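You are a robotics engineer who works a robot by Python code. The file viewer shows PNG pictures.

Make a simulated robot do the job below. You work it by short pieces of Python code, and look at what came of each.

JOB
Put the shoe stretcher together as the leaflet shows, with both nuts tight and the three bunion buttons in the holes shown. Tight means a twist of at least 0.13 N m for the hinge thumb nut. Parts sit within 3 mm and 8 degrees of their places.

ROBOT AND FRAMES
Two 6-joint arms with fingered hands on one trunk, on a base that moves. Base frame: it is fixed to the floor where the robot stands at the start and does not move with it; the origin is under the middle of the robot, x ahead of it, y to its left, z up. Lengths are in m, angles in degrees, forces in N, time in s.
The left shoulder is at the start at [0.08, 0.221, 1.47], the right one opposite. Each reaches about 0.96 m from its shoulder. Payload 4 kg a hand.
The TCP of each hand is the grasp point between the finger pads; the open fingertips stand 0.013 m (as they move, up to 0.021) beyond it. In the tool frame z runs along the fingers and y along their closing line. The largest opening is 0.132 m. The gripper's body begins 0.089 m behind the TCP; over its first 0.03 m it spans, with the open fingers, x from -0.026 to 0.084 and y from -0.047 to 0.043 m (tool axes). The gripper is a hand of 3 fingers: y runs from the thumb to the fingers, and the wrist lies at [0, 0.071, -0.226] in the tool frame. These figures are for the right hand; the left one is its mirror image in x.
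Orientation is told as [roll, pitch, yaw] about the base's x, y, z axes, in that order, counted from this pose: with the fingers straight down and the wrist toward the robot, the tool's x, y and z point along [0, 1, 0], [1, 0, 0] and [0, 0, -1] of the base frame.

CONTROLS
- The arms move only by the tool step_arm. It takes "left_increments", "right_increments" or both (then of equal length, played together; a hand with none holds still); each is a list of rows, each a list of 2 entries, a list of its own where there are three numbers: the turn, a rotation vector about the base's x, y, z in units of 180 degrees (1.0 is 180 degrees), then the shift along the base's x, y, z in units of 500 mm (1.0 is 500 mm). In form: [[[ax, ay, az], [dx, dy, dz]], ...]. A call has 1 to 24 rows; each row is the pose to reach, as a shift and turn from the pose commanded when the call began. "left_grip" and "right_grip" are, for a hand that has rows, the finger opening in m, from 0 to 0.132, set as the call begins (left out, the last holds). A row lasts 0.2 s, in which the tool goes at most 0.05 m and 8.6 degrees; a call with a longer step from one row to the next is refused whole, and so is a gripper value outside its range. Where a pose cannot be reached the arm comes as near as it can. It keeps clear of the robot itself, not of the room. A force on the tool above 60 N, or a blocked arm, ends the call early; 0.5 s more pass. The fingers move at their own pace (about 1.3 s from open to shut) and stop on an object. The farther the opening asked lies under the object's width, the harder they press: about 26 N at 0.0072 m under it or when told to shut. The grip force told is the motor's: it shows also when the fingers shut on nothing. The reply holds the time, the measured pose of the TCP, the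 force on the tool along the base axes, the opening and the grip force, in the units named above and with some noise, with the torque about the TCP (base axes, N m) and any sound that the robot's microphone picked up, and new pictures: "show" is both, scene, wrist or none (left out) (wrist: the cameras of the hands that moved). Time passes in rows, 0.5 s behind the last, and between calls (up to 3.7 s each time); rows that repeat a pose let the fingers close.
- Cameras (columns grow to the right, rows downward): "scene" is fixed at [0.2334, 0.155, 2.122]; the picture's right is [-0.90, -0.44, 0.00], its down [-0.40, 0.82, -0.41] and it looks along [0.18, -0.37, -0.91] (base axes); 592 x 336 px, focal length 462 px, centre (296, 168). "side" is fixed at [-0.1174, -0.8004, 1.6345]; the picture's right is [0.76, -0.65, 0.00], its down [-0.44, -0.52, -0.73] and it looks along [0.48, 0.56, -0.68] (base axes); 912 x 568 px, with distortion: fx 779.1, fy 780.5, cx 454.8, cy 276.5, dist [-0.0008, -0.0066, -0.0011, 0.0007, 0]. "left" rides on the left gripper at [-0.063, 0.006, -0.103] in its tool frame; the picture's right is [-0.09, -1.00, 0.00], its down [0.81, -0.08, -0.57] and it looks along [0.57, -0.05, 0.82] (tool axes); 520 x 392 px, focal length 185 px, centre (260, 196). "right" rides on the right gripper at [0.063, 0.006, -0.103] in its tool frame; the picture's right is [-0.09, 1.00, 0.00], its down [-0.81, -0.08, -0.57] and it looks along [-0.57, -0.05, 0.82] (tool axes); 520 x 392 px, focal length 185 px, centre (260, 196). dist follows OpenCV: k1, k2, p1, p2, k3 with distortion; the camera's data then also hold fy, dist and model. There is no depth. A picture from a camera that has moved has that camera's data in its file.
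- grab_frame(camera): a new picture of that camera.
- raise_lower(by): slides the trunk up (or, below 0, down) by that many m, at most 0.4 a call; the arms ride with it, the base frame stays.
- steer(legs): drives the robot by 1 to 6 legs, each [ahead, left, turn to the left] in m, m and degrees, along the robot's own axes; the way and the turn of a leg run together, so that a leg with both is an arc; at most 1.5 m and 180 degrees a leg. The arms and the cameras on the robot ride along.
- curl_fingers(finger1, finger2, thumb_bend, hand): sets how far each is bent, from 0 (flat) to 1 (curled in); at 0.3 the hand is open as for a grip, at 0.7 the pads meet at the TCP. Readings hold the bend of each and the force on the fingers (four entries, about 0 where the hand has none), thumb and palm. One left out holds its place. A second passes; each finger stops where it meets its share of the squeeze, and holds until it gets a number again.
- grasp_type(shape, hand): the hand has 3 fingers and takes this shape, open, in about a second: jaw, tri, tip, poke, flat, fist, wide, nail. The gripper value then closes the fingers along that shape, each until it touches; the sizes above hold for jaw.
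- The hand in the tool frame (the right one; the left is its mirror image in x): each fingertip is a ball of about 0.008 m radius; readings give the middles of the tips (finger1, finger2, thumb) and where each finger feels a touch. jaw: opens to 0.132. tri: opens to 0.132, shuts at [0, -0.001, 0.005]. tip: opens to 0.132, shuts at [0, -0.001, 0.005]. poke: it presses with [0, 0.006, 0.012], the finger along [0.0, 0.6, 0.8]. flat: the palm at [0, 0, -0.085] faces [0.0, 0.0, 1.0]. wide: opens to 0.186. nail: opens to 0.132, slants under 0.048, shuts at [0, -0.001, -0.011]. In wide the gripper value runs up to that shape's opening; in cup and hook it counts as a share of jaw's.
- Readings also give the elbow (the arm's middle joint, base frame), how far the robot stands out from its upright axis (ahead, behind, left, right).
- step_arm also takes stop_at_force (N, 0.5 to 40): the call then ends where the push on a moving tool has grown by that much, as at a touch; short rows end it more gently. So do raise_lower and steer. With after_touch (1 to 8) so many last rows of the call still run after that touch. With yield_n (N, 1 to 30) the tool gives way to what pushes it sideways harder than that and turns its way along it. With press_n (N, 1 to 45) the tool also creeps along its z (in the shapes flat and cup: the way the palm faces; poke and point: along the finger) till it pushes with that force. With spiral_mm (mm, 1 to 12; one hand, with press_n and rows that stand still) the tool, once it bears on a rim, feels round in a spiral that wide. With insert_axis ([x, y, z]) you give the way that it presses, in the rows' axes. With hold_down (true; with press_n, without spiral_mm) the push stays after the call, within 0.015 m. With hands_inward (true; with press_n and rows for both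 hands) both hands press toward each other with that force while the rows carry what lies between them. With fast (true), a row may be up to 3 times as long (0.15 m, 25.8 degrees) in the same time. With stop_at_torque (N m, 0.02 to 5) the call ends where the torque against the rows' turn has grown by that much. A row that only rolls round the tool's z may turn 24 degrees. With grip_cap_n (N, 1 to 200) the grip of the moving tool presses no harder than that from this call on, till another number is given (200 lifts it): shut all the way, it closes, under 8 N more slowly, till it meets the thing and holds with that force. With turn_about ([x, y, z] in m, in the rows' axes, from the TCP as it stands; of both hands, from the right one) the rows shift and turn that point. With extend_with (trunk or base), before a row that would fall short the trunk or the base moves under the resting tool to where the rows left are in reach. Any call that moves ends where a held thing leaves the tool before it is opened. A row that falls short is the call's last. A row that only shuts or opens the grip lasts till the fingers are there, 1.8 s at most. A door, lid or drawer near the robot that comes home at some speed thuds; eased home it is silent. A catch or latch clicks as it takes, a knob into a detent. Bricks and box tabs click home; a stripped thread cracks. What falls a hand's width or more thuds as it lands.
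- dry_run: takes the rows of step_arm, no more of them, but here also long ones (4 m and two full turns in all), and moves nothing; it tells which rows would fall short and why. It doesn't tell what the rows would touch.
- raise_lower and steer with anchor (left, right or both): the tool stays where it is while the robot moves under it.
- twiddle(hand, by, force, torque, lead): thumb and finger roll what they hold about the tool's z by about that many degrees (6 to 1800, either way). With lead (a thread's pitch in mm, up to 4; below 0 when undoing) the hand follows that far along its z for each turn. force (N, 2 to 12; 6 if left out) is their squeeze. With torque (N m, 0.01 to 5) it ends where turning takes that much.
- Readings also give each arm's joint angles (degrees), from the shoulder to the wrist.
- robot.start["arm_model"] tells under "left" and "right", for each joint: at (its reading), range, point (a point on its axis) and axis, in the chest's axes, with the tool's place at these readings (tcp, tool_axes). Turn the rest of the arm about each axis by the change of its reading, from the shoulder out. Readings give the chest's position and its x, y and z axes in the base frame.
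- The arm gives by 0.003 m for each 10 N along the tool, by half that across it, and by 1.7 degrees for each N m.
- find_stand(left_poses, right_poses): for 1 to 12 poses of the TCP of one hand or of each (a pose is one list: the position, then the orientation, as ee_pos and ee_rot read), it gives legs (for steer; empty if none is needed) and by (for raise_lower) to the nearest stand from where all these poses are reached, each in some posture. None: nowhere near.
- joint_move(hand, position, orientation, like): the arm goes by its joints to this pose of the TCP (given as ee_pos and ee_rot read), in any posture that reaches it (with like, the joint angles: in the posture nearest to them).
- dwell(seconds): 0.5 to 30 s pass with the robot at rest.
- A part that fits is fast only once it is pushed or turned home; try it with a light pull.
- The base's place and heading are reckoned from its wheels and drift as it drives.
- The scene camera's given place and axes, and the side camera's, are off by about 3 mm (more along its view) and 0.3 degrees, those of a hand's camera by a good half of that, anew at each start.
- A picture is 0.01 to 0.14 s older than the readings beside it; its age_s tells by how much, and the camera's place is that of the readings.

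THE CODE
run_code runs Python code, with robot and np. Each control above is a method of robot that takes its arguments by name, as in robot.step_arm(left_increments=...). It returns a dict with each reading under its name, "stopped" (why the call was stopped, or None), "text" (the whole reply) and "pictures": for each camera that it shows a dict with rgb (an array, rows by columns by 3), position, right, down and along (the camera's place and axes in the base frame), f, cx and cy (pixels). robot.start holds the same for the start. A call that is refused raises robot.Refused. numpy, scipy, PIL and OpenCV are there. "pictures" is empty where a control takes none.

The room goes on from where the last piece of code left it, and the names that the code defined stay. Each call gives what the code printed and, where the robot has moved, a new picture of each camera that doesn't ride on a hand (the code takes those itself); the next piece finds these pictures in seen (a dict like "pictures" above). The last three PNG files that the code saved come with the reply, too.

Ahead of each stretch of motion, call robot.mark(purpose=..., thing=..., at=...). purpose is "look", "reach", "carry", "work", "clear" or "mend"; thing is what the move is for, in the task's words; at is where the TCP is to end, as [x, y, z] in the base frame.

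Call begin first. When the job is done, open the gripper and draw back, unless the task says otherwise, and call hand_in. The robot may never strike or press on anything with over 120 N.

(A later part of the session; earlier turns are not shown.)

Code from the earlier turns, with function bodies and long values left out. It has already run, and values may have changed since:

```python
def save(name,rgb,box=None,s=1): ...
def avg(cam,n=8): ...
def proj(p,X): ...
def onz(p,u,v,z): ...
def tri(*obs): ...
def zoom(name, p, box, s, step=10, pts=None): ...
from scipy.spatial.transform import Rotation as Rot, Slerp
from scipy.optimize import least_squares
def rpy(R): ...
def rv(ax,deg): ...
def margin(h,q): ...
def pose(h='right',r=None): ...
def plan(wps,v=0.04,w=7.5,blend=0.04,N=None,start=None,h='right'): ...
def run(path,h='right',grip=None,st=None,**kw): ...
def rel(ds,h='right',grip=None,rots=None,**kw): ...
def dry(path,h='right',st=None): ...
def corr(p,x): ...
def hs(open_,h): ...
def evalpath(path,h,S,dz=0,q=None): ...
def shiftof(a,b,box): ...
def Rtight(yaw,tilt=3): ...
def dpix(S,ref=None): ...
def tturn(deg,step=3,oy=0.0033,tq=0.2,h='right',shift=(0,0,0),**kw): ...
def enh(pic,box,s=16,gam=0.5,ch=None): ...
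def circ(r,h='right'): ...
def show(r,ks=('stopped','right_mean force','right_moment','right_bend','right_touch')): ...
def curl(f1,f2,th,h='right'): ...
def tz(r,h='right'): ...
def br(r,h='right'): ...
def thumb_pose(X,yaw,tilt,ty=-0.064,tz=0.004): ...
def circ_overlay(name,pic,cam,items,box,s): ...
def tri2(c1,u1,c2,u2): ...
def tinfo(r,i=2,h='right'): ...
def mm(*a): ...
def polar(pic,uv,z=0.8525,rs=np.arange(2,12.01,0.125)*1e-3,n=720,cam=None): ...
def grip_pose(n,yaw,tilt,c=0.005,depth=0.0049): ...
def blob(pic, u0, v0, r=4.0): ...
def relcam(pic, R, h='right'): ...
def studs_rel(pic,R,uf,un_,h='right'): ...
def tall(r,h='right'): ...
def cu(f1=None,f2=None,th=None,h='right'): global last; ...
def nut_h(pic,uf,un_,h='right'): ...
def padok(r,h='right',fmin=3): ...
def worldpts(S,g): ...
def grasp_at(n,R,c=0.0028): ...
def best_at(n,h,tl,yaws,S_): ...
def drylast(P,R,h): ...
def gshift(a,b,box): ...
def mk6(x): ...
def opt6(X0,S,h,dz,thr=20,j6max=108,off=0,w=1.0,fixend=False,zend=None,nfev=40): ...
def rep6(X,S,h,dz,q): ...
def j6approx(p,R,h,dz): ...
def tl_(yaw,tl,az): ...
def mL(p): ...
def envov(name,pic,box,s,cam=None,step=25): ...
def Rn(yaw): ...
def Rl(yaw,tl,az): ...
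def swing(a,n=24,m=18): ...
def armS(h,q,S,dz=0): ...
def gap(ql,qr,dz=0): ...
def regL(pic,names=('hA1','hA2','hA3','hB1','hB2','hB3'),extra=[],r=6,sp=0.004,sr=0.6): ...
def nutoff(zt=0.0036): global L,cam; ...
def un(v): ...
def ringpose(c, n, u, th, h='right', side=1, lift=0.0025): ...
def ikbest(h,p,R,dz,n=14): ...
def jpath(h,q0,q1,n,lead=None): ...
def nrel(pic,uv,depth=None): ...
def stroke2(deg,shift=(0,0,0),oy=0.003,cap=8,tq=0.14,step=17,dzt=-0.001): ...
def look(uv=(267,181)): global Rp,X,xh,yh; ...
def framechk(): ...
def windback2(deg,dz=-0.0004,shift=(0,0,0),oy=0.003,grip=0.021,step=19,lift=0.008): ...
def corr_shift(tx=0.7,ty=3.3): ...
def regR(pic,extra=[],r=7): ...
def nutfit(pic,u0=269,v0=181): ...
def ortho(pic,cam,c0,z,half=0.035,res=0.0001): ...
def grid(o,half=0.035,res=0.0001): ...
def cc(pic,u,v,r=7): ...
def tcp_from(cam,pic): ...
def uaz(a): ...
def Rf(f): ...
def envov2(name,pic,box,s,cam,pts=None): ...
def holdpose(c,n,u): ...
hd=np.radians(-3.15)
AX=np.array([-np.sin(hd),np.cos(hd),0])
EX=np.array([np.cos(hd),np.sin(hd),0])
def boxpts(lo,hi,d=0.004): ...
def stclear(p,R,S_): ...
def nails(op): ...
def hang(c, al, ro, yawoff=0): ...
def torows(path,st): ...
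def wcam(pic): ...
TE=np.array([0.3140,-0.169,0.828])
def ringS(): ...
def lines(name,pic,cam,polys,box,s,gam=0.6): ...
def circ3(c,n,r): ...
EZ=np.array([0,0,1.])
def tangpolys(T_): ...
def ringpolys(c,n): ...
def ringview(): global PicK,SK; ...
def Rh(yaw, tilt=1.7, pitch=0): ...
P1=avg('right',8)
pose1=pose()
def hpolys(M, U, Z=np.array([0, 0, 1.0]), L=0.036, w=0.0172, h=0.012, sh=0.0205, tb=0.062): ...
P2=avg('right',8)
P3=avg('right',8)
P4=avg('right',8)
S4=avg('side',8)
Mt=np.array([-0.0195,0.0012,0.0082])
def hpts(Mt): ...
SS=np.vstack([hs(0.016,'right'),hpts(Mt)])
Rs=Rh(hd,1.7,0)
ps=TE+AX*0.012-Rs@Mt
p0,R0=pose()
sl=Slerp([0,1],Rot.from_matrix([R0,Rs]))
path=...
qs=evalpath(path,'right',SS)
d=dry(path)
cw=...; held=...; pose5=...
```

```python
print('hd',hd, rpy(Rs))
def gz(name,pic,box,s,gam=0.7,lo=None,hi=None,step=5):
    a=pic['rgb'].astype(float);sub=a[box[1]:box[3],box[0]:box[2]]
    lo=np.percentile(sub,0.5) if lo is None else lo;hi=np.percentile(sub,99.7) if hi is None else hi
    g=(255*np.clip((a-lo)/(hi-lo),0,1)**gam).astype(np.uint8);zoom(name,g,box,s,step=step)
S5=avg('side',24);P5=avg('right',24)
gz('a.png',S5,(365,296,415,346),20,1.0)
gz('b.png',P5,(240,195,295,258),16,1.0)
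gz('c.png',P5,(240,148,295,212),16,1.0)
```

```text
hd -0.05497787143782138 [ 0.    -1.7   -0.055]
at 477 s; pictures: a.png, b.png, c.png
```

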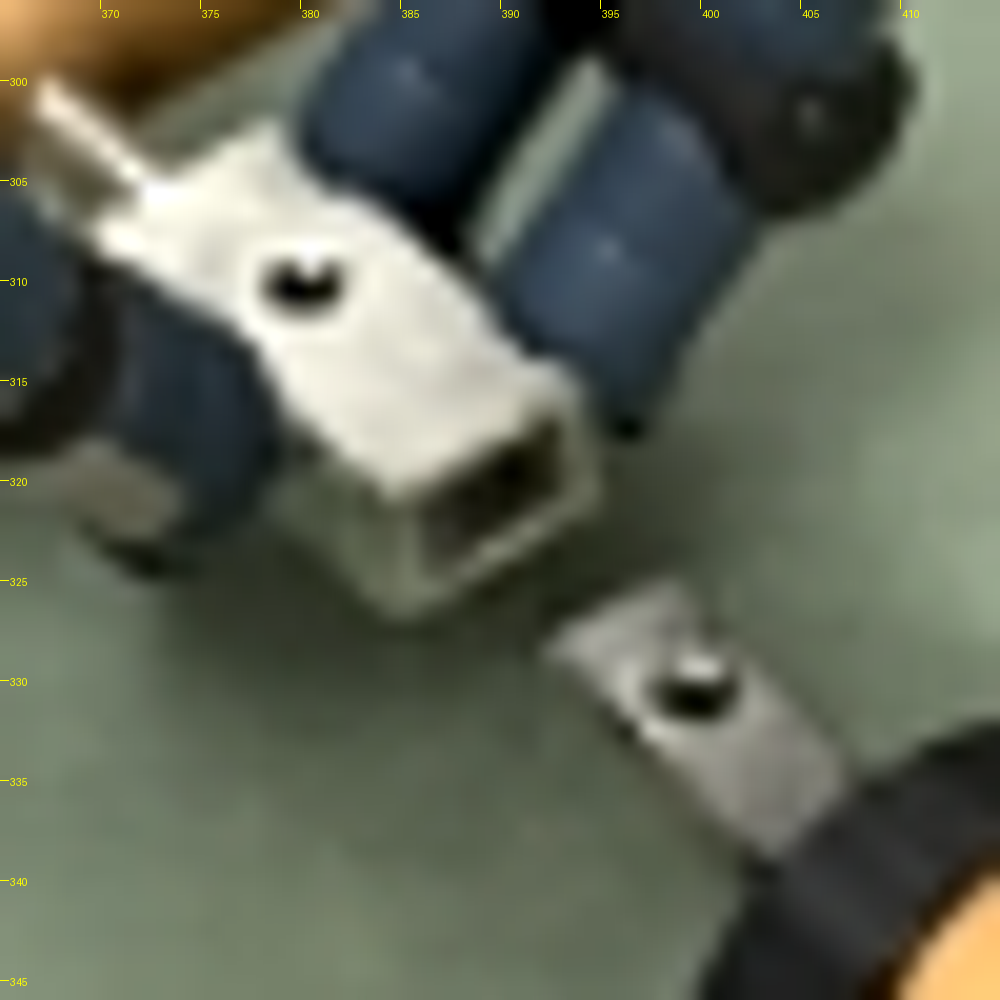

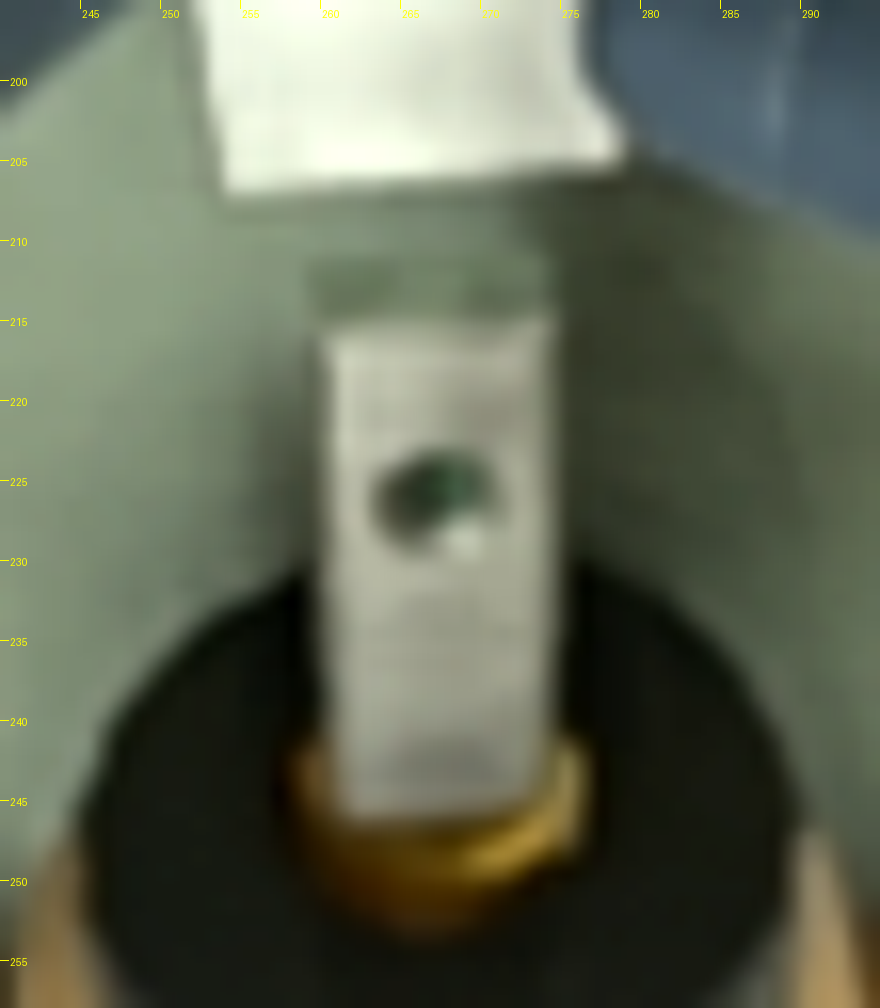

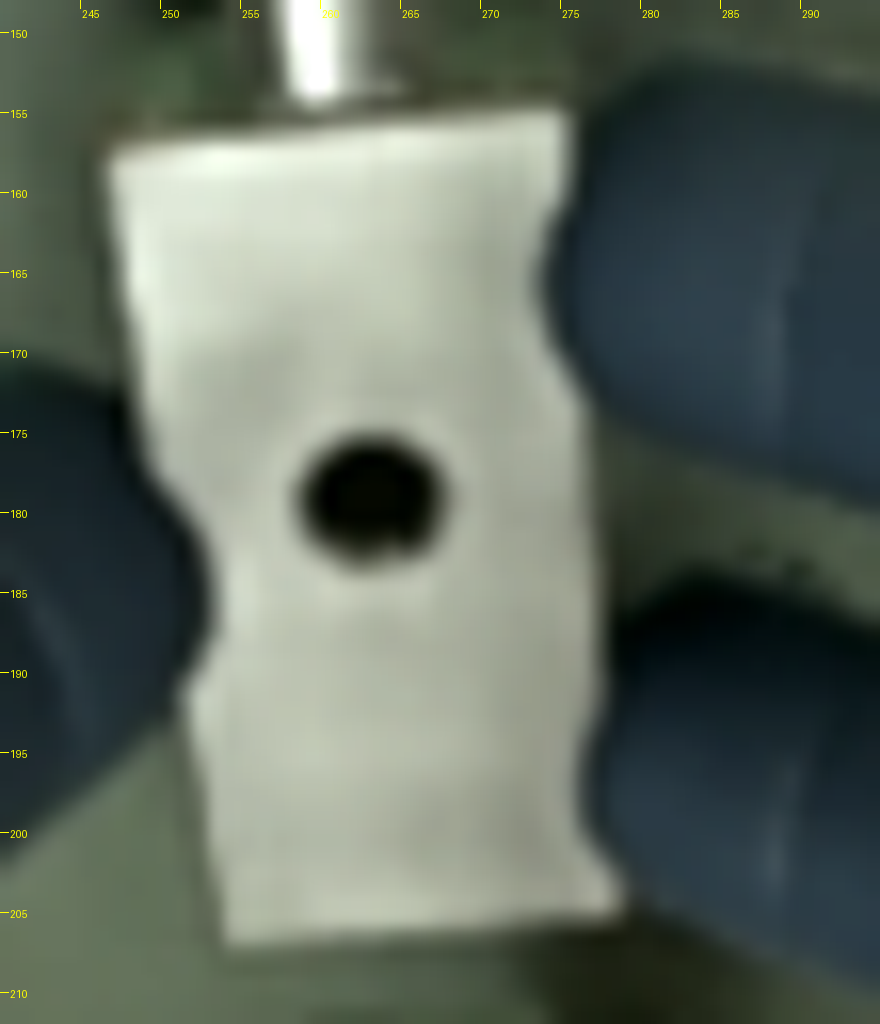

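```python
HD=np.degrees(hd)
def fitST(cwh,Sd,oh,os_,M0,R0s,verbose=True):
    # x: cam corr(6), socket pos(3) rot(3), tang pos(3) yaw(1), dims
    d0=np.array([0.0375,0.0178,0.013,0.0212,0.0106,0.0058,0.0105,0.035])
    def model(x):
        M=M0+x[6:9];Rk=Rot.from_rotvec(x[9:12]).as_matrix()@R0s;T=TE+x[12:15];Rt=rv([0,0,1],np.degrees(x[15]))
        L,w,h,sh,tw,th,ts,tl=d0+x[16:24]
        ex,ay,ez=Rk.T;tx,ty,tz=Rt@EX,Rt@AX,EZ
        P={'rl':M+ay*L-ex*w/2+ez*h/2,'rr':M+ay*L+ex*w/2+ez*h/2,'ml':M-ex*w/2+ez*h/2,'mr':M+ex*w/2+ez*h/2,'bl':M-ex*w/2-ez*h/2,'br':M+ex*w/2-ez*h/2,'sh':M+ay*sh+ez*h/2,'mc':M,
           'tl':T-tx*tw/2+tz*th/2,'tr':T+tx*tw/2+tz*th/2,'tbl':T-tx*tw/2-tz*th/2,'tbr':T+tx*tw/2-tz*th/2,'th':T-ty*ts+tz*th/2,'ql':T-ty*tl-tx*tw/2+tz*th/2,'qr':T-ty*tl+tx*tw/2+tz*th/2}
        return P,M,Rk,T,np.array([tx,ty,tz]).T
    def f(x):
        P,M,Rk,T,Rt=model(x);ch=corr(cwh,x[:6])
        r=[x[:3]/0.002,np.degrees(x[3:6])/0.4,x[6:9]/0.005,np.degrees(x[9:12])/np.array([1.0,1.0,3.]),x[12:15]/np.array([0.002,0.002,0.0007]),[np.degrees(x[15])/0.7],x[16:24]/np.array([2,1,1,1,0.6,0.4,1,3])*1e3]
        r+=[(proj(ch,P[k])-v)/0.4 for k,v in oh.items()]+[(proj(Sd,P[k])-v)/0.3 for k,v in os_.items()]
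        return np.concatenate([np.ravel(a) for a in r])
    s=least_squares(f,np.zeros(24),x_scale=1e-3);P,M,Rk,T,Rt=model(s.x)
    Cv=np.linalg.inv(s.jac.T@s.jac);J=np.zeros((3,24));J[:,6:9]=np.eye(3);J[:,12:15]=-np.eye(3)
    off=Rt.T@(M-T);ang=np.degrees(Rot.from_matrix(Rt.T@Rk).as_rotvec())
    print('mouth in tang frame (ex,ax,ez) mm',(off*1e3).round(2),'+-',(np.sqrt(np.diag(J@Cv@J.T))*1e3).round(2),'angles about ex,ax,ez',ang.round(2),'+-',np.degrees(np.sqrt(np.diag(Cv)[9:12])).round(2))
    print('dims',((d0+s.x[16:24])*1e3).round(1),'cam',(s.x[:3]*1e3).round(1),np.degrees(s.x[3:6]).round(2),'T',T.round(4),'tang yaw',HD+np.degrees(s.x[15]))
    if verbose: print('res',s.fun[24:].round(1))
    return off,ang,Rt,M,T
def sockR(ps_):
    R=ps_[1];Rl=R@Rh(0,1.7,0).T;return Rl
oh={'rl':(246.5,157.3),'rr':(275.6,154.7),'ml':(253.9,207.3),'mr':(279.2,205.4),'sh':(263.2,179.4),'tl':(260.2,215.6),'tr':(274.8,214.6),'tbl':(259.5,211.3),'tbr':(274.2,210.5),'th':(267.5,226.2),'ql':(260.9,246.3),'qr':(274,245.3)}
os_={'ml':(384.6,320.9),'mr':(394.3,315.3),'rl':(369.5,307.7),'rr':(378.7,302.0),'bl':(385.2,326.9),'br':(395.0,321.3),'sh':(380.2,310.0),'mc':(389.8,320.9),'tl':(392.2,328.6),'tr':(398.7,325.0),'th':(399.7,330.4)}
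off,ang,Rt,Mw,Tw=fitST(cw,S5,oh,os_,held(pose5)[0],sockR(pose5))
```

```text
mouth in tang frame (ex,ax,ez) mm [-0.76 13.57  3.02] +- [0.22 0.29 0.36] angles about ex,ax,ez [-0.86 -0.52  4.14] +- [0.62 0.73 0.39]
dims [36.4 17.1 12.3 21.3 11.2  5.6 10.7 34.3] cam [-1.3  0.1 -1.5] [0.23 0.1  0.11] T [ 0.3134 -0.1679  0.8281] tang yaw -3.536832734611637
res [-0.6  0.8  0.5 -0.4  0.2  0.5 -0.8 -0.4  0.7 -0.5 -0.8  0.3 -0.4  1.3  0.6 -0.6 -0.4 -0.1 -0.2 -1.1  0.7 -0.6  0.4  0.6  0.2  0.2 -0.4 -0.4 -0.6 -0.8  0.3
 -0.4  0.4  0.4 -0.7 -0.2  0.7  0.6 -0.1  0.7  0.1 -1.2  0.3 -0.7  0.1  1.7]
at 477 s; pictures: none, as the robot has not moved
```

```python
def corrmove(off,ang,Rt,Mw,gap_,n=5,kang=(0.7,0.7,1.0),**kw):
    p,R=pose();dR=Rot.from_rotvec(Rt@np.radians(-ang*np.array(kang)))
    dM=Rt@(np.array([0,gap_,0])-off);lev=R@Mt
    path=[]
    for u in np.r_[np.arange(1,n+1)/n]:
        u=np.sin(u*np.pi/2)**1.5
        Ru=Rot.from_rotvec(dR.as_rotvec()*u).as_matrix();path.append((p+lev+dM*u-Ru@lev,Ru@R))
    return run(path,**kw)
robot.mark(purpose='carry',thing='T-handle',at=[0.3157,-0.147,0.834])
corrmove(off,ang,Rt,Mw,0.005)
S6=avg('side',24);P6=avg('right',24);pose6=pose();cw=wcam(P6)
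gz('a.png',S6,(365,296,415,346),20,1.0)
gz('b.png',P6,(240,190,295,253),16,1.0)
gz('c.png',P6,(240,148,295,212),16,1.0)
```

```text
t 477.9 stopped None
  ee_pos [0.3146, -0.1472, 0.8335];  ee_rot [0.5, -1.1, -3.9];  force [0.1, -0.3, -1.1];  moment [0.0, 0.02, 0.07];  gripper_width 0.0146;  grasp_force 14.0;  finger forces [6.5, 6.6, 0.0, 0.0, 12.9, 0.0];  fingertips [[0.0124, 0.015, 0.0044], [-0.0119, 0.0155, 0.0031], [0.0007, -0.0142, 0.0042]];  joint angles [-12.7, -6.4, 0.0, 77.0, 11.3, -107.8, 16.3]; chest [0.0025, 0.0002, 1.5873]
  | right_touch: [[0.011, 0.0102, 0.0057], [-0.0121, 0.0101, 0.0048], [0.0006, -0.0082, 0.0044]]
  | right joints allow a turn about the tool's z of: [140.0, -190.0]
at 478 s; pictures: scene, side, a.png, b.png, c.png
```

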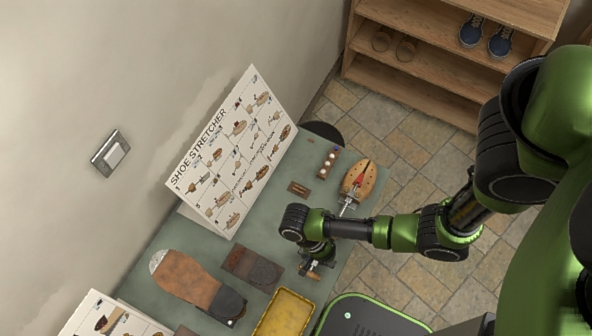

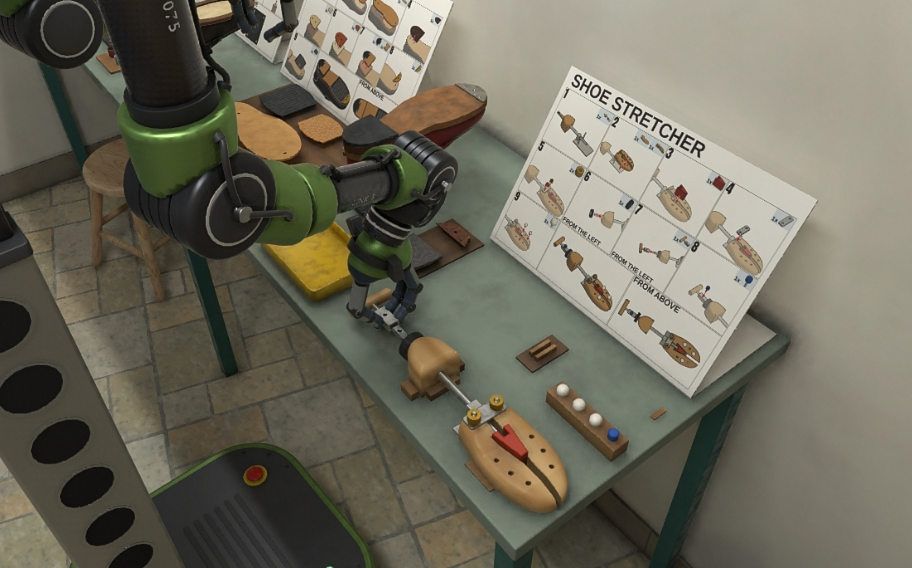

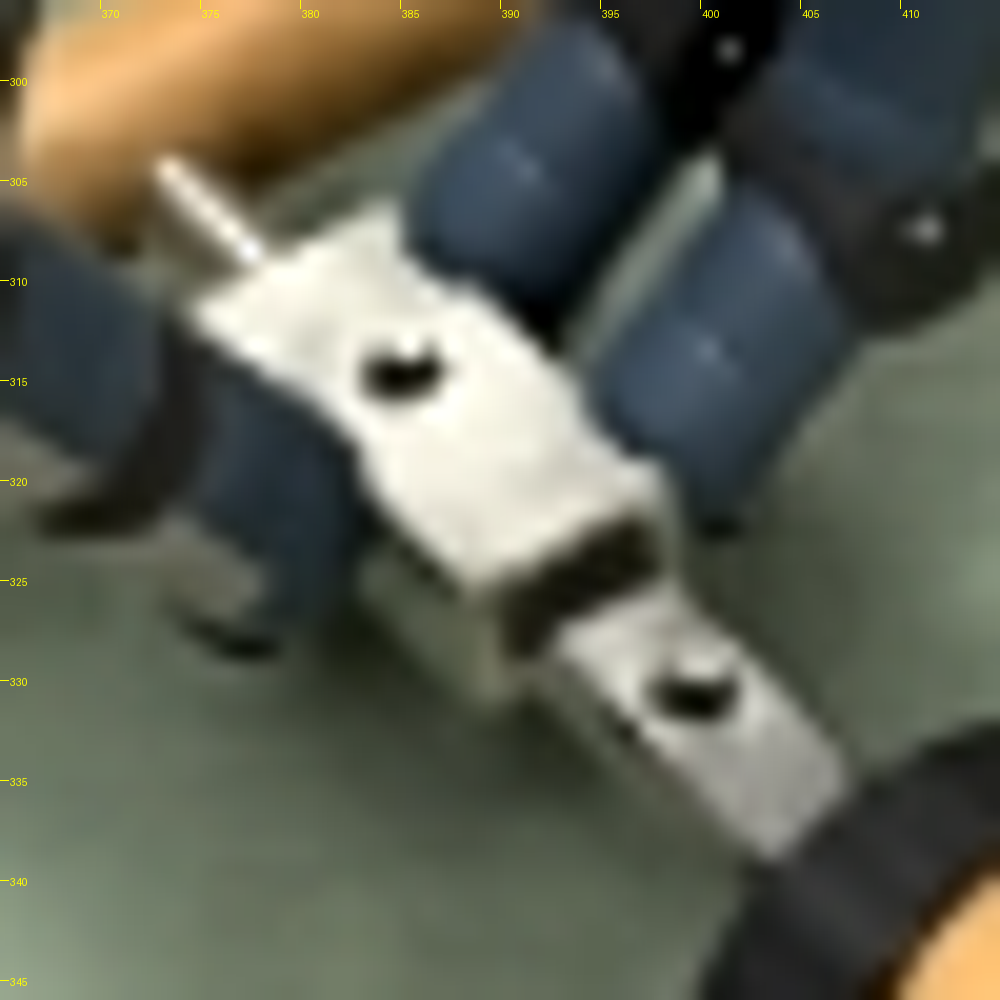

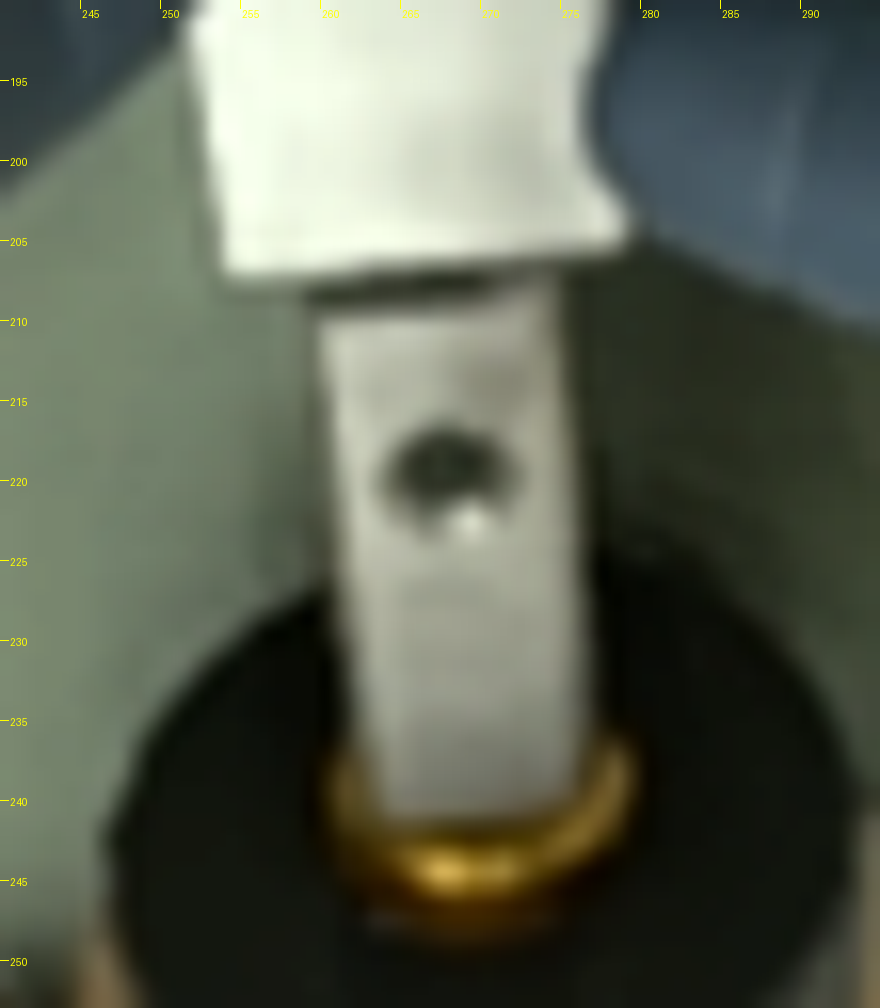

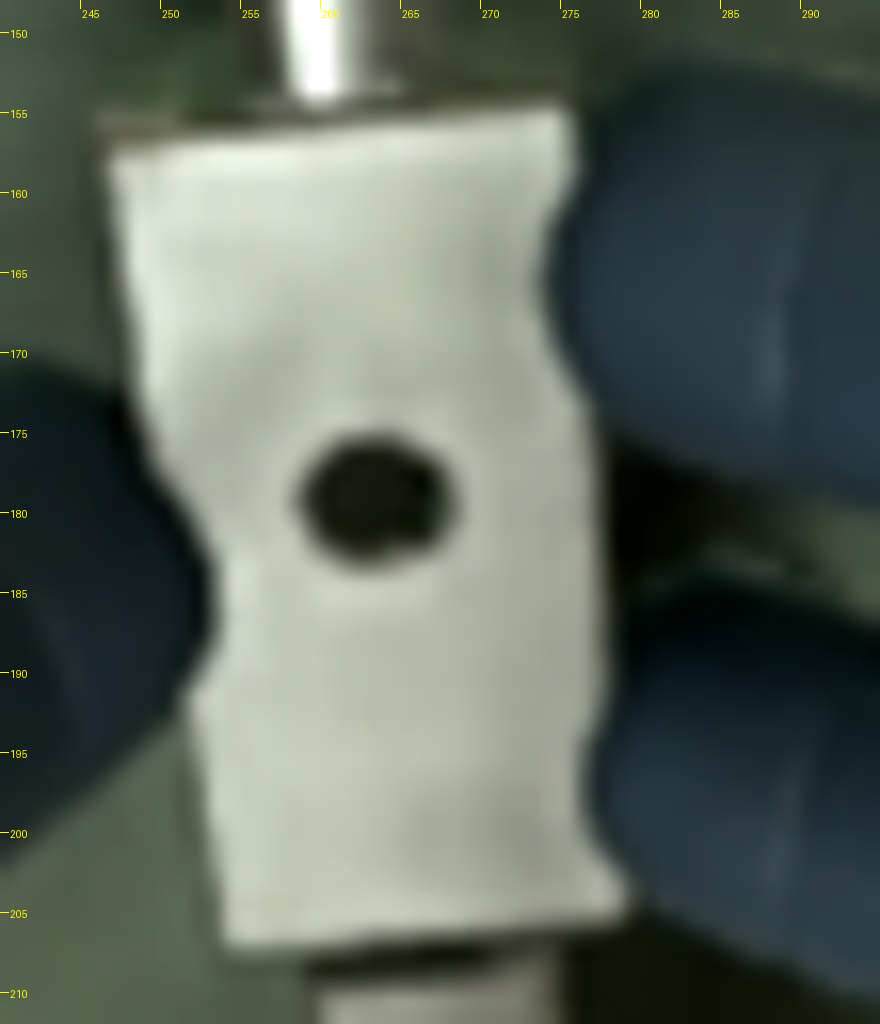

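```python
oh={'rl':(246.6,157.3),'rr':(275.8,154.7),'ml':(254.0,207.3),'mr':(279.5,205.4),'sh':(263.5,179.4),'tl':(259.8,209.8),'tr':(274.7,208.4),'th':(268.2,220.2),'ql':(263.2,241.7),'qr':(276.5,240.4)}
os_={'ml':(388.6,325.4),'mr':(398.5,319.8),'rl':(374.4,311.6),'rr':(384.6,306.1),'bl':(389.3,331.6),'sh':(385.1,314.3),'mc':(394.0,325.4),'tl':(392.4,328.5),'tr':(398.7,325.0),'th':(399.7,330.4)}
off,ang,Rt,Mw,Tw=fitST(cw,S6,oh,os_,held(pose6)[0],sockR(pose6))
```

```text
mouth in tang frame (ex,ax,ez) mm [0.1  5.12 0.14] +- [0.22 0.29 0.42] angles about ex,ax,ez [-1.09 -0.64  0.78] +- [0.63 0.76 0.39]
dims [36.1 17.2 12.6 21.  10.7  5.8 10.3 33.2] cam [-0.8  0.5 -1.3] [0.24 0.13 0.15] T [ 0.3135 -0.1682  0.8281] tang yaw -3.59123527005689
res [-0.7  0.9  0.7 -0.4  0.5  0.5 -0.4 -0.4  0.5 -0.5 -0.7 -0.  -0.4  0.3 -0.4 -0.6  0.6 -0.4  0.3  0.4 -0.3 -0.1  0.1  0.4  0.2 -1.  -0.8 -0.2 -0.3 -0.2  0.5
  0.4 -0.5  1.1  0.5 -1.1  0.5 -0.5  0.2  1.2]
at 478 s; pictures: none, as the robot has not moved
```

```python
p,R=pose();lev=R@Mt
dR=Rot.from_rotvec(Rt@np.radians(np.array([0.7,0.3,-0.6])))
axd=un(Rt[:,1]+AX)
path=[]
for d in [1.5,3,4.5,6,7.5,9,11,13.5,16,19,22,25,28,31,33,35,36.5,38,39.5,41]:
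    u=min(1,d/4.5);Ru=Rot.from_rotvec(dR.as_rotvec()*u).as_matrix()
    path.append((p+lev-axd*d*1e-3-Ru@lev,Ru@R))
robot.mark(purpose='carry',thing='T-handle',at=(p-axd*0.0365).round(4).tolist())
run(path,stop_at_force=3)
print('went',np.dot(p-pose()[0],axd))
S7=avg('side',16);P7=avg('right',16);pose7=pose();cw=wcam(P7)
gz('a.png',S7,(375,305,435,365),16,1.0)
gz('b.png',P7,(225,145,310,245),10,0.8)
```

```text
t 482.4 stopped stopped in row 20 (right hand): the force on the tool changed by as much as was asked; the commanded pose now lies on the row's line, as far along as the tool got
  ee_pos [0.3129, -0.1844, 0.8333];  ee_rot [1.7, -1.0, -4.9];  force [-0.2, 1.7, 0.6];  moment [0.03, 0.03, -0.03];  gripper_width 0.0143;  grasp_force 14.2;  finger forces [5.5, 5.8, 0.0, 0.0, 11.6, 0.1];  fingertips [[0.0121, 0.0142, 0.0042], [-0.0117, 0.0141, 0.0035], [-0.0001, -0.0126, 0.0033]];  joint angles [-4.8, -7.6, 0.0, 78.2, 7.7, -108.9, 9.0]; chest [0.0024, 0.0001, 1.5873]
  | right_touch: [[0.0115, 0.0097, 0.0044], [-0.0116, 0.0096, 0.0042], [0.0, -0.007, 0.0035]]
  | right joints allow a turn about the tool's z of: [150.0, -180.0]
  | stopped in row 20 (right hand): the force on the tool changed by as much as was asked; the commanded pose now lies on the row's line, as far along as the tool got
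went 0.03723559865969361
at 482 s; pictures: scene, side, a.png, b.png
```

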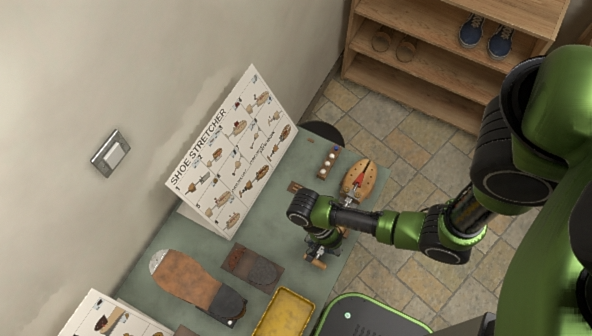

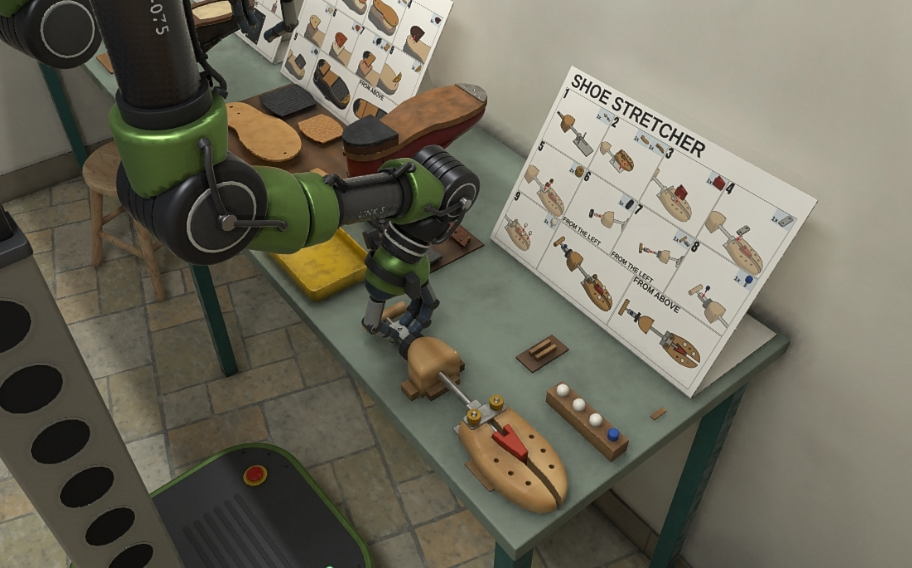

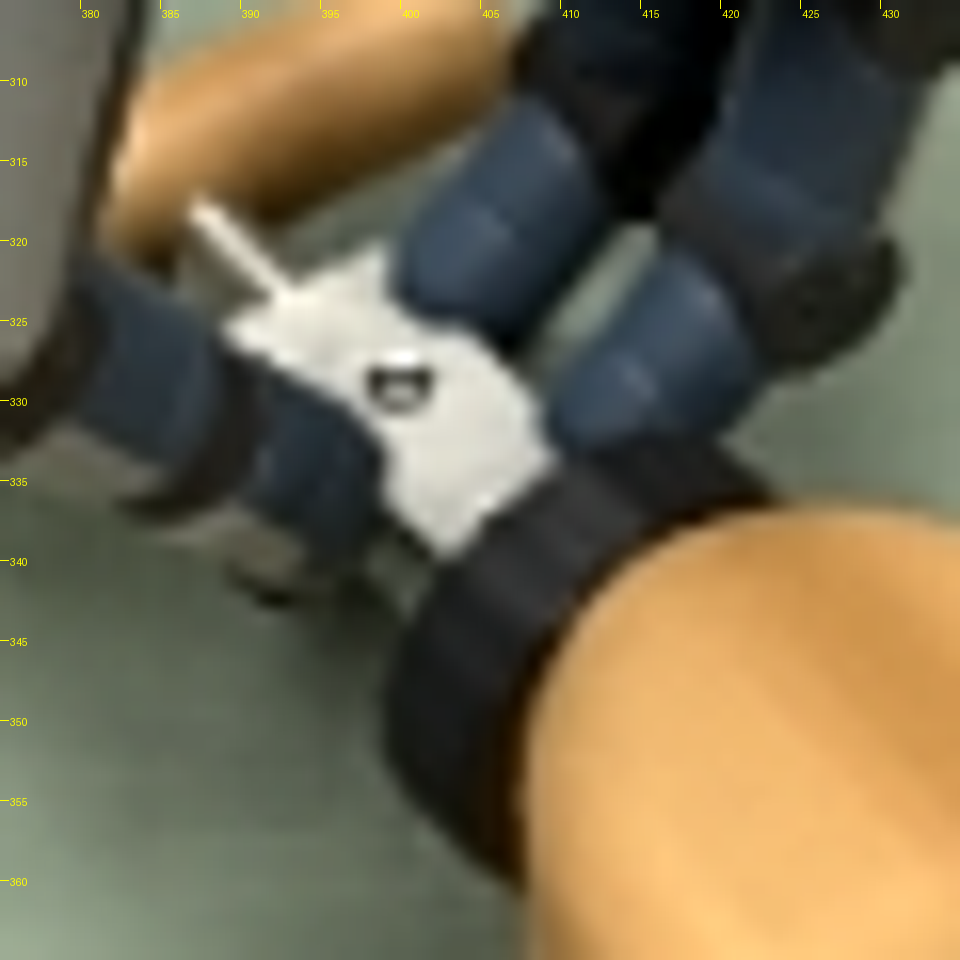

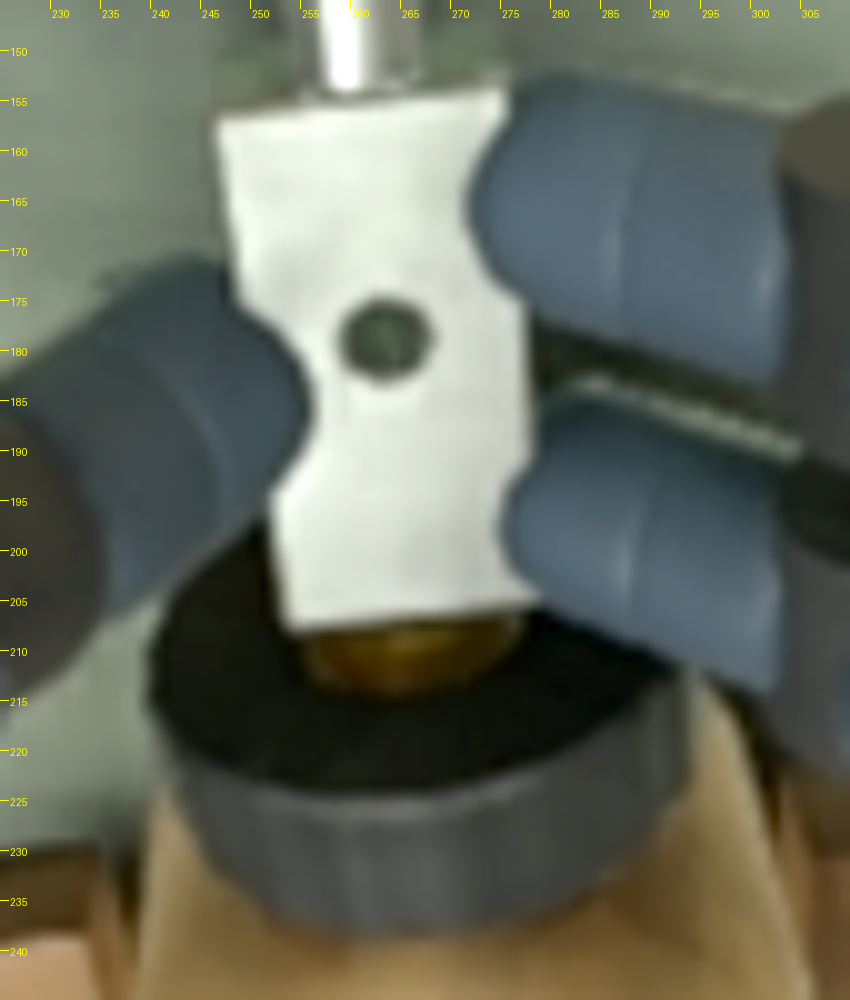

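```python
gz('a.png',S7,(535,370,640,470),10,0.8)
gz('b.png',P1,(40,0,280,125),5,0.8,step=10)
gz('c.png',P2,(0,0,240,125),5,0.8,step=10)
```

```text
at 482 s; pictures: a.png, b.png, c.png
```

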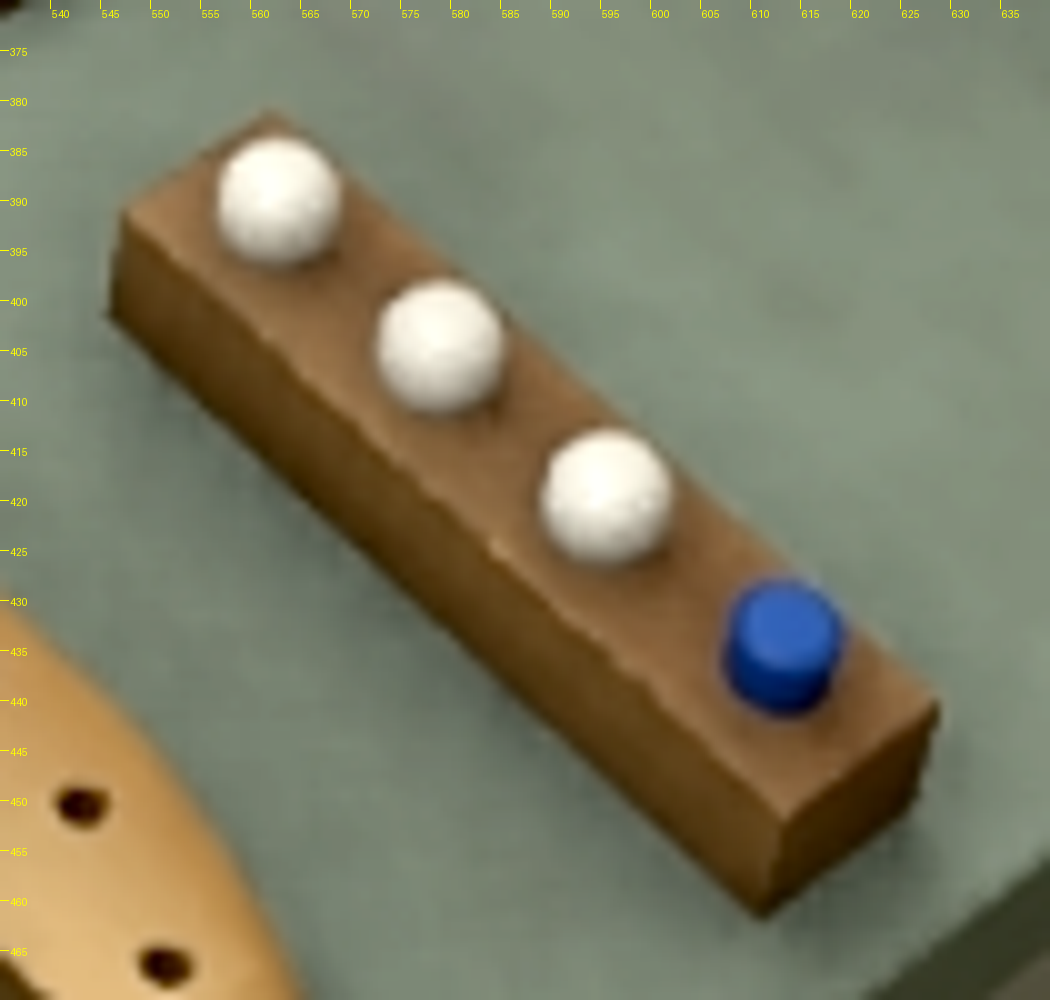

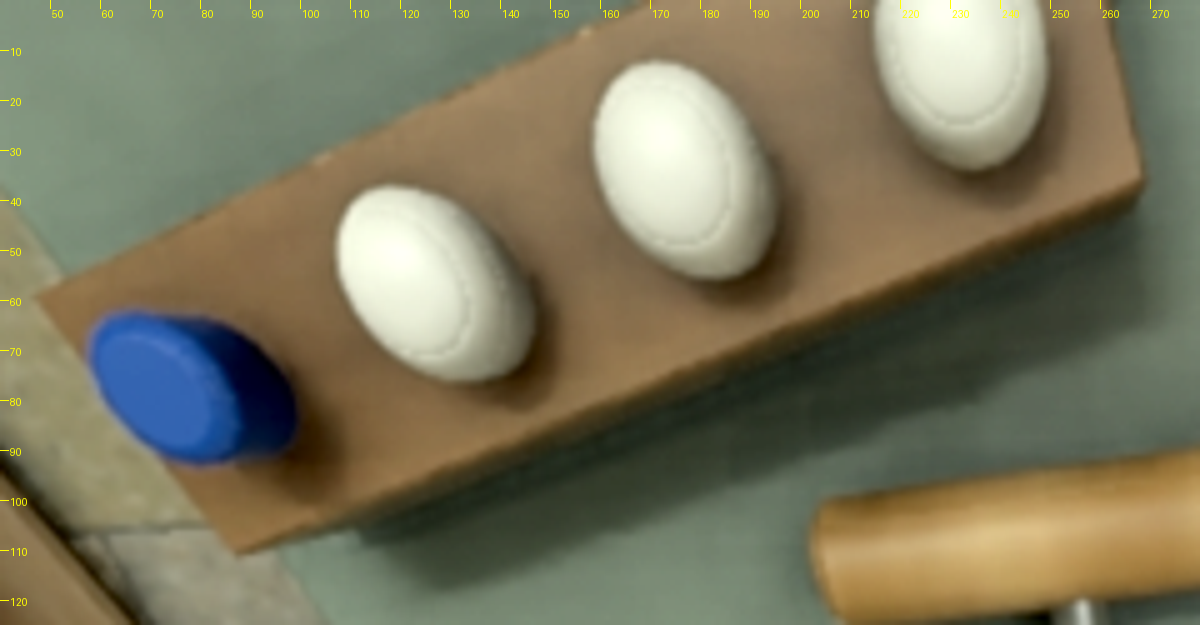

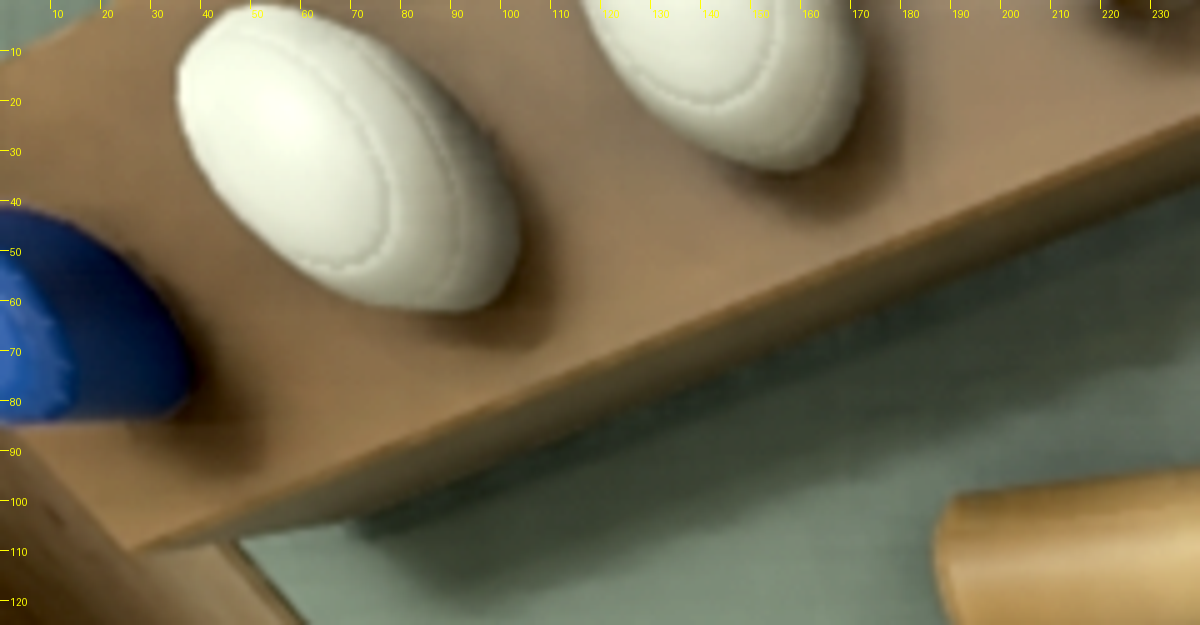

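```python
def relw(pic,ps_):
    p,R=ps_;c_=relcam(pic,R);c_['position']=c_['position']+p;return c_
cw1=relw(P1,pose1)
for top,bot in [((613.2,451.5),(611.2,461.8)),((629.2,440.3),(626.5,450.3)),((547,391),(545.8,401.7))]:
    b=onz(S7,*bot,0.802);zs=np.linspace(0.81,0.84,301);e=[np.linalg.norm(proj(S7,[b[0],b[1],z])-top) for z in zs];print(b.round(4),zs[np.argmin(e)],min(e))
print(tri((S7,629.2,440.3),(cw1,87.5,110.7)),tri((S7,613.2,451.5),(cw1,46.5,59.3)),tri((S7,562.2,381),(cw1,268.8,36)))
print('pin top',tri((S7,613.6,432.8),(cw1,71.5,77)))
def cyl(Cn,r,z0,z1,col=(255,0,255)):
    return [(circ3(np.array([Cn[0],Cn[1],z]),EZ,r),col) for z in(z0,z1)]
pin=onz(S7,613.6,432.8,0.8355);print(pin)
bs=[onz(S7,u,v,0.8315) for u,v in((562.8,390.2),(578.9,404.6),(595.6,419.7))];print(np.round(bs,4))
pol=cyl(pin,0.0074,0.8255,0.8355)
for b in bs: pol+=cyl(b,0.008,0.8255,0.8335)
lines('a.png',S7,S7,pol,(550,375,635,455),13,gam=0.8)
lines('b.png',P1,cw1,pol,(40,0,280,125),5,gam=0.8)
```

```text
[ 0.3925 -0.5054  0.802 ] 0.8241 0.5014381695534796
[ 0.4202 -0.5067  0.802 ] 0.8236 0.06484889570382614
[ 0.3977 -0.386   0.802 ] 0.8247 0.1959780270006796
(array([ 0.4207, -0.5076,  0.8245]), [0.0011, 0.0011]) (array([ 0.3931, -0.5061,  0.8249]), [0.0016, 0.0016]) (array([ 0.4259, -0.3885,  0.8242]), [0.0017, 0.0017])
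pin top (array([ 0.407 , -0.4922,  0.8363]), [0.0013, 0.0013])
[ 0.4063 -0.4913  0.8355]
[[ 0.4098 -0.4019  0.8315]
 [ 0.4085 -0.4316  0.8315]
 [ 0.4069 -0.4617  0.8315]]
at 482 s; pictures: a.png, b.png
```

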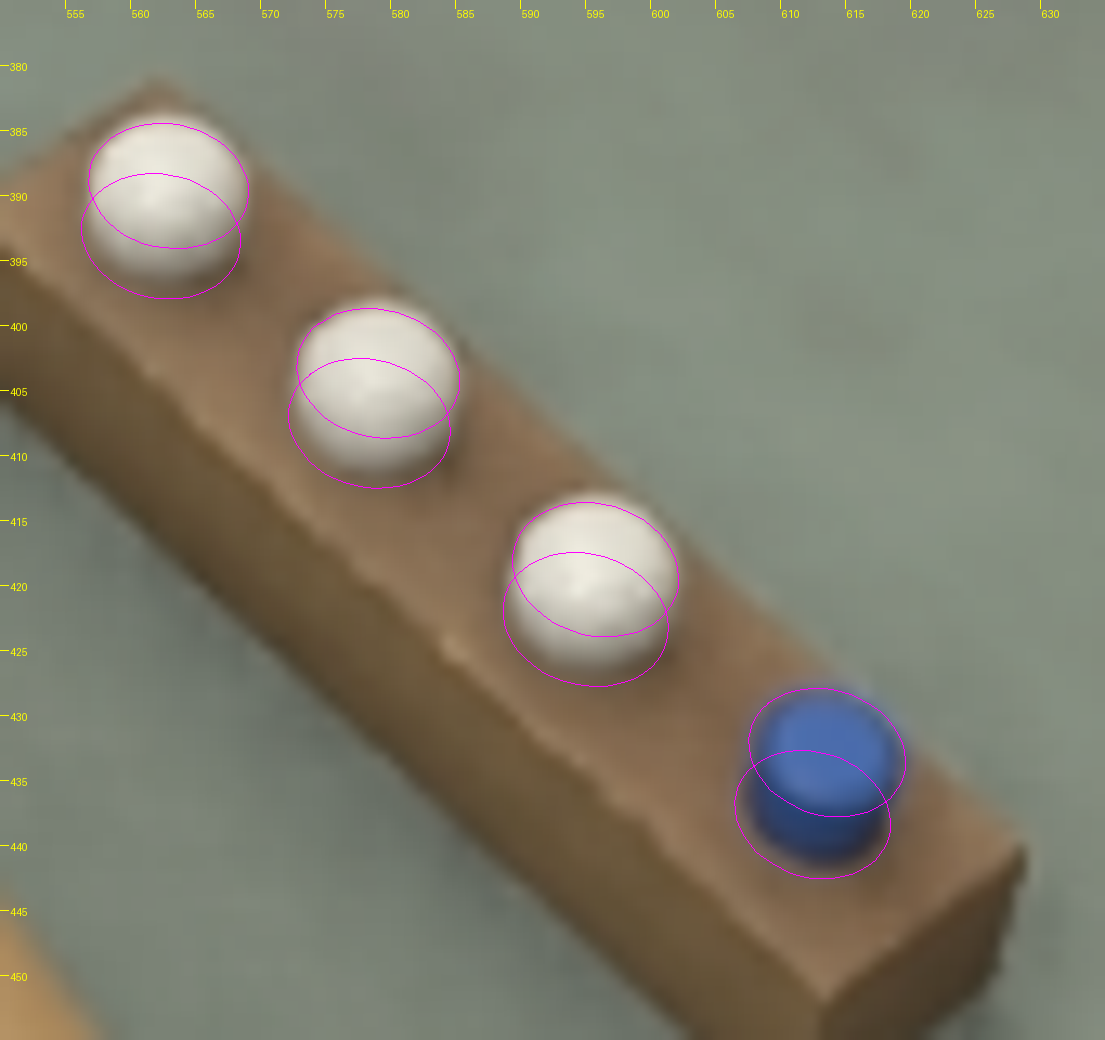

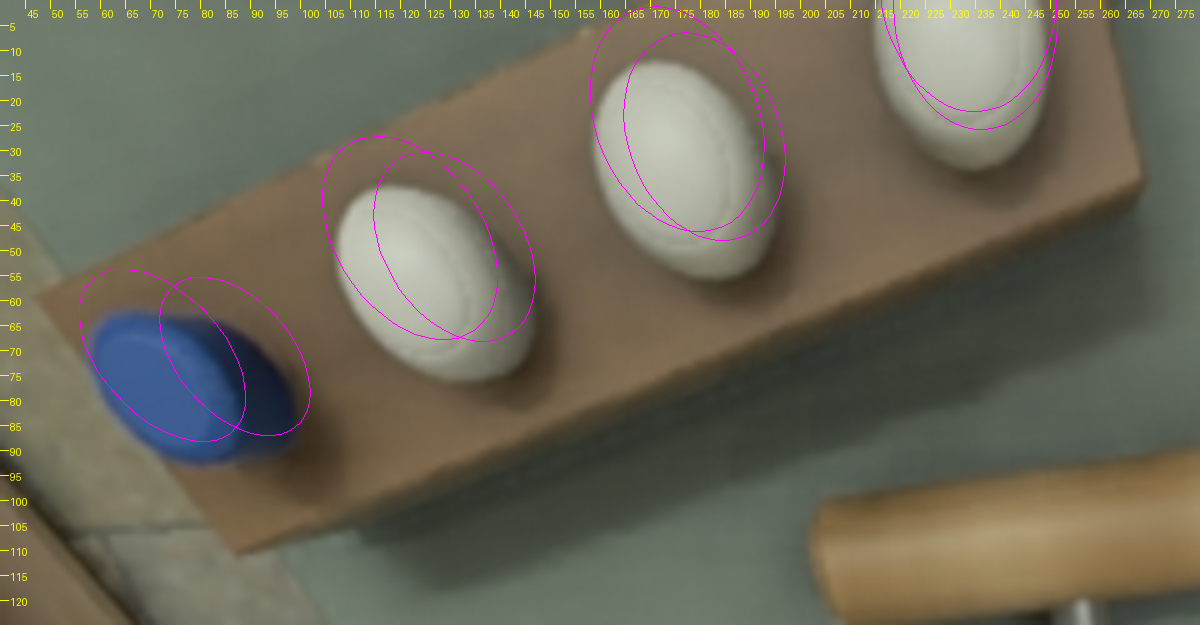

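```python
p,R=pose()
robot.mark(purpose='clear',thing='T-handle',at=(p+[0.004,0,0.05]).round(4).tolist())
rel([[0,0.0003,0],[0,0.0004,0],[0,0.0005,0.002],[0,0.001,0.012],[0.001,0.001,0.03],[0.004,0,0.05]],grip=0.028)
S8=avg('side',16);P8=avg('right',16);pose8=pose();cw=wcam(P8)
gz('a.png',S8,(360,295,440,375),12,1.0)
gz('b.png',P8,(205,90,315,230),7,0.8)
for yw in(-5,10,25):
    print(yw,ikbest('right',np.array([0.405,-0.492,0.84]),Rtight(yw,3),0),ikbest('right',np.array([0.405,-0.492,0.88]),Rtight(yw,3),0)[0],ikbest('right',np.array([0.313,-0.179,0.87]),Rtight(yw,3),0)[0])
```

```text
t 484.8 stopped None
  ee_pos [0.3131, -0.1842, 0.8704];  ee_rot [1.2, -1.2, -4.9];  force [0.2, 0.2, -0.3];  moment [-0.01, 0.0, 0.03];  gripper_width 0.0282;  grasp_force 0.1;  finger forces [0.1, 0.0, 0.1, 0.0, 0.0, 0.1];  fingertips [[0.0119, 0.0215, 0.0045], [-0.0123, 0.0221, 0.0044], [0.0001, -0.0229, 0.0033]];  joint angles [-5.2, -9.7, 0.0, 87.1, 8.0, -115.2, 10.5]; chest [0.0021, 0.0001, 1.5873]
  | right hand out of reach, approached as far as the arm can: row 6 (row 6: joint 5 at its end (1 is at the shoulder); short by 0.012 m and 0.0 degrees)
  | right joints allow a turn about the tool's z of: [160.0, 0.0]
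-5 (np.float64(20.121601683340216), array([ 35.6413,  24.4628,   0.    ,  37.5951, -17.9775, -94.8784, -26.8656])) 9.949541187483987 1.6010260973705357
10 (np.float64(23.005701348385443), array([ 34.1521,  21.9088,   0.    ,  41.7742, -24.8491, -91.9943, -38.6817])) 13.935560164464022 0.7612276786594094
25 (np.float64(27.3549546683018), array([ 32.946 ,  18.9938,   0.    ,  46.3529, -30.7467, -87.645 , -50.4775])) 19.29675652974504 1.5823801624301552
at 485 s; pictures: scene, side, a.png, b.png
```

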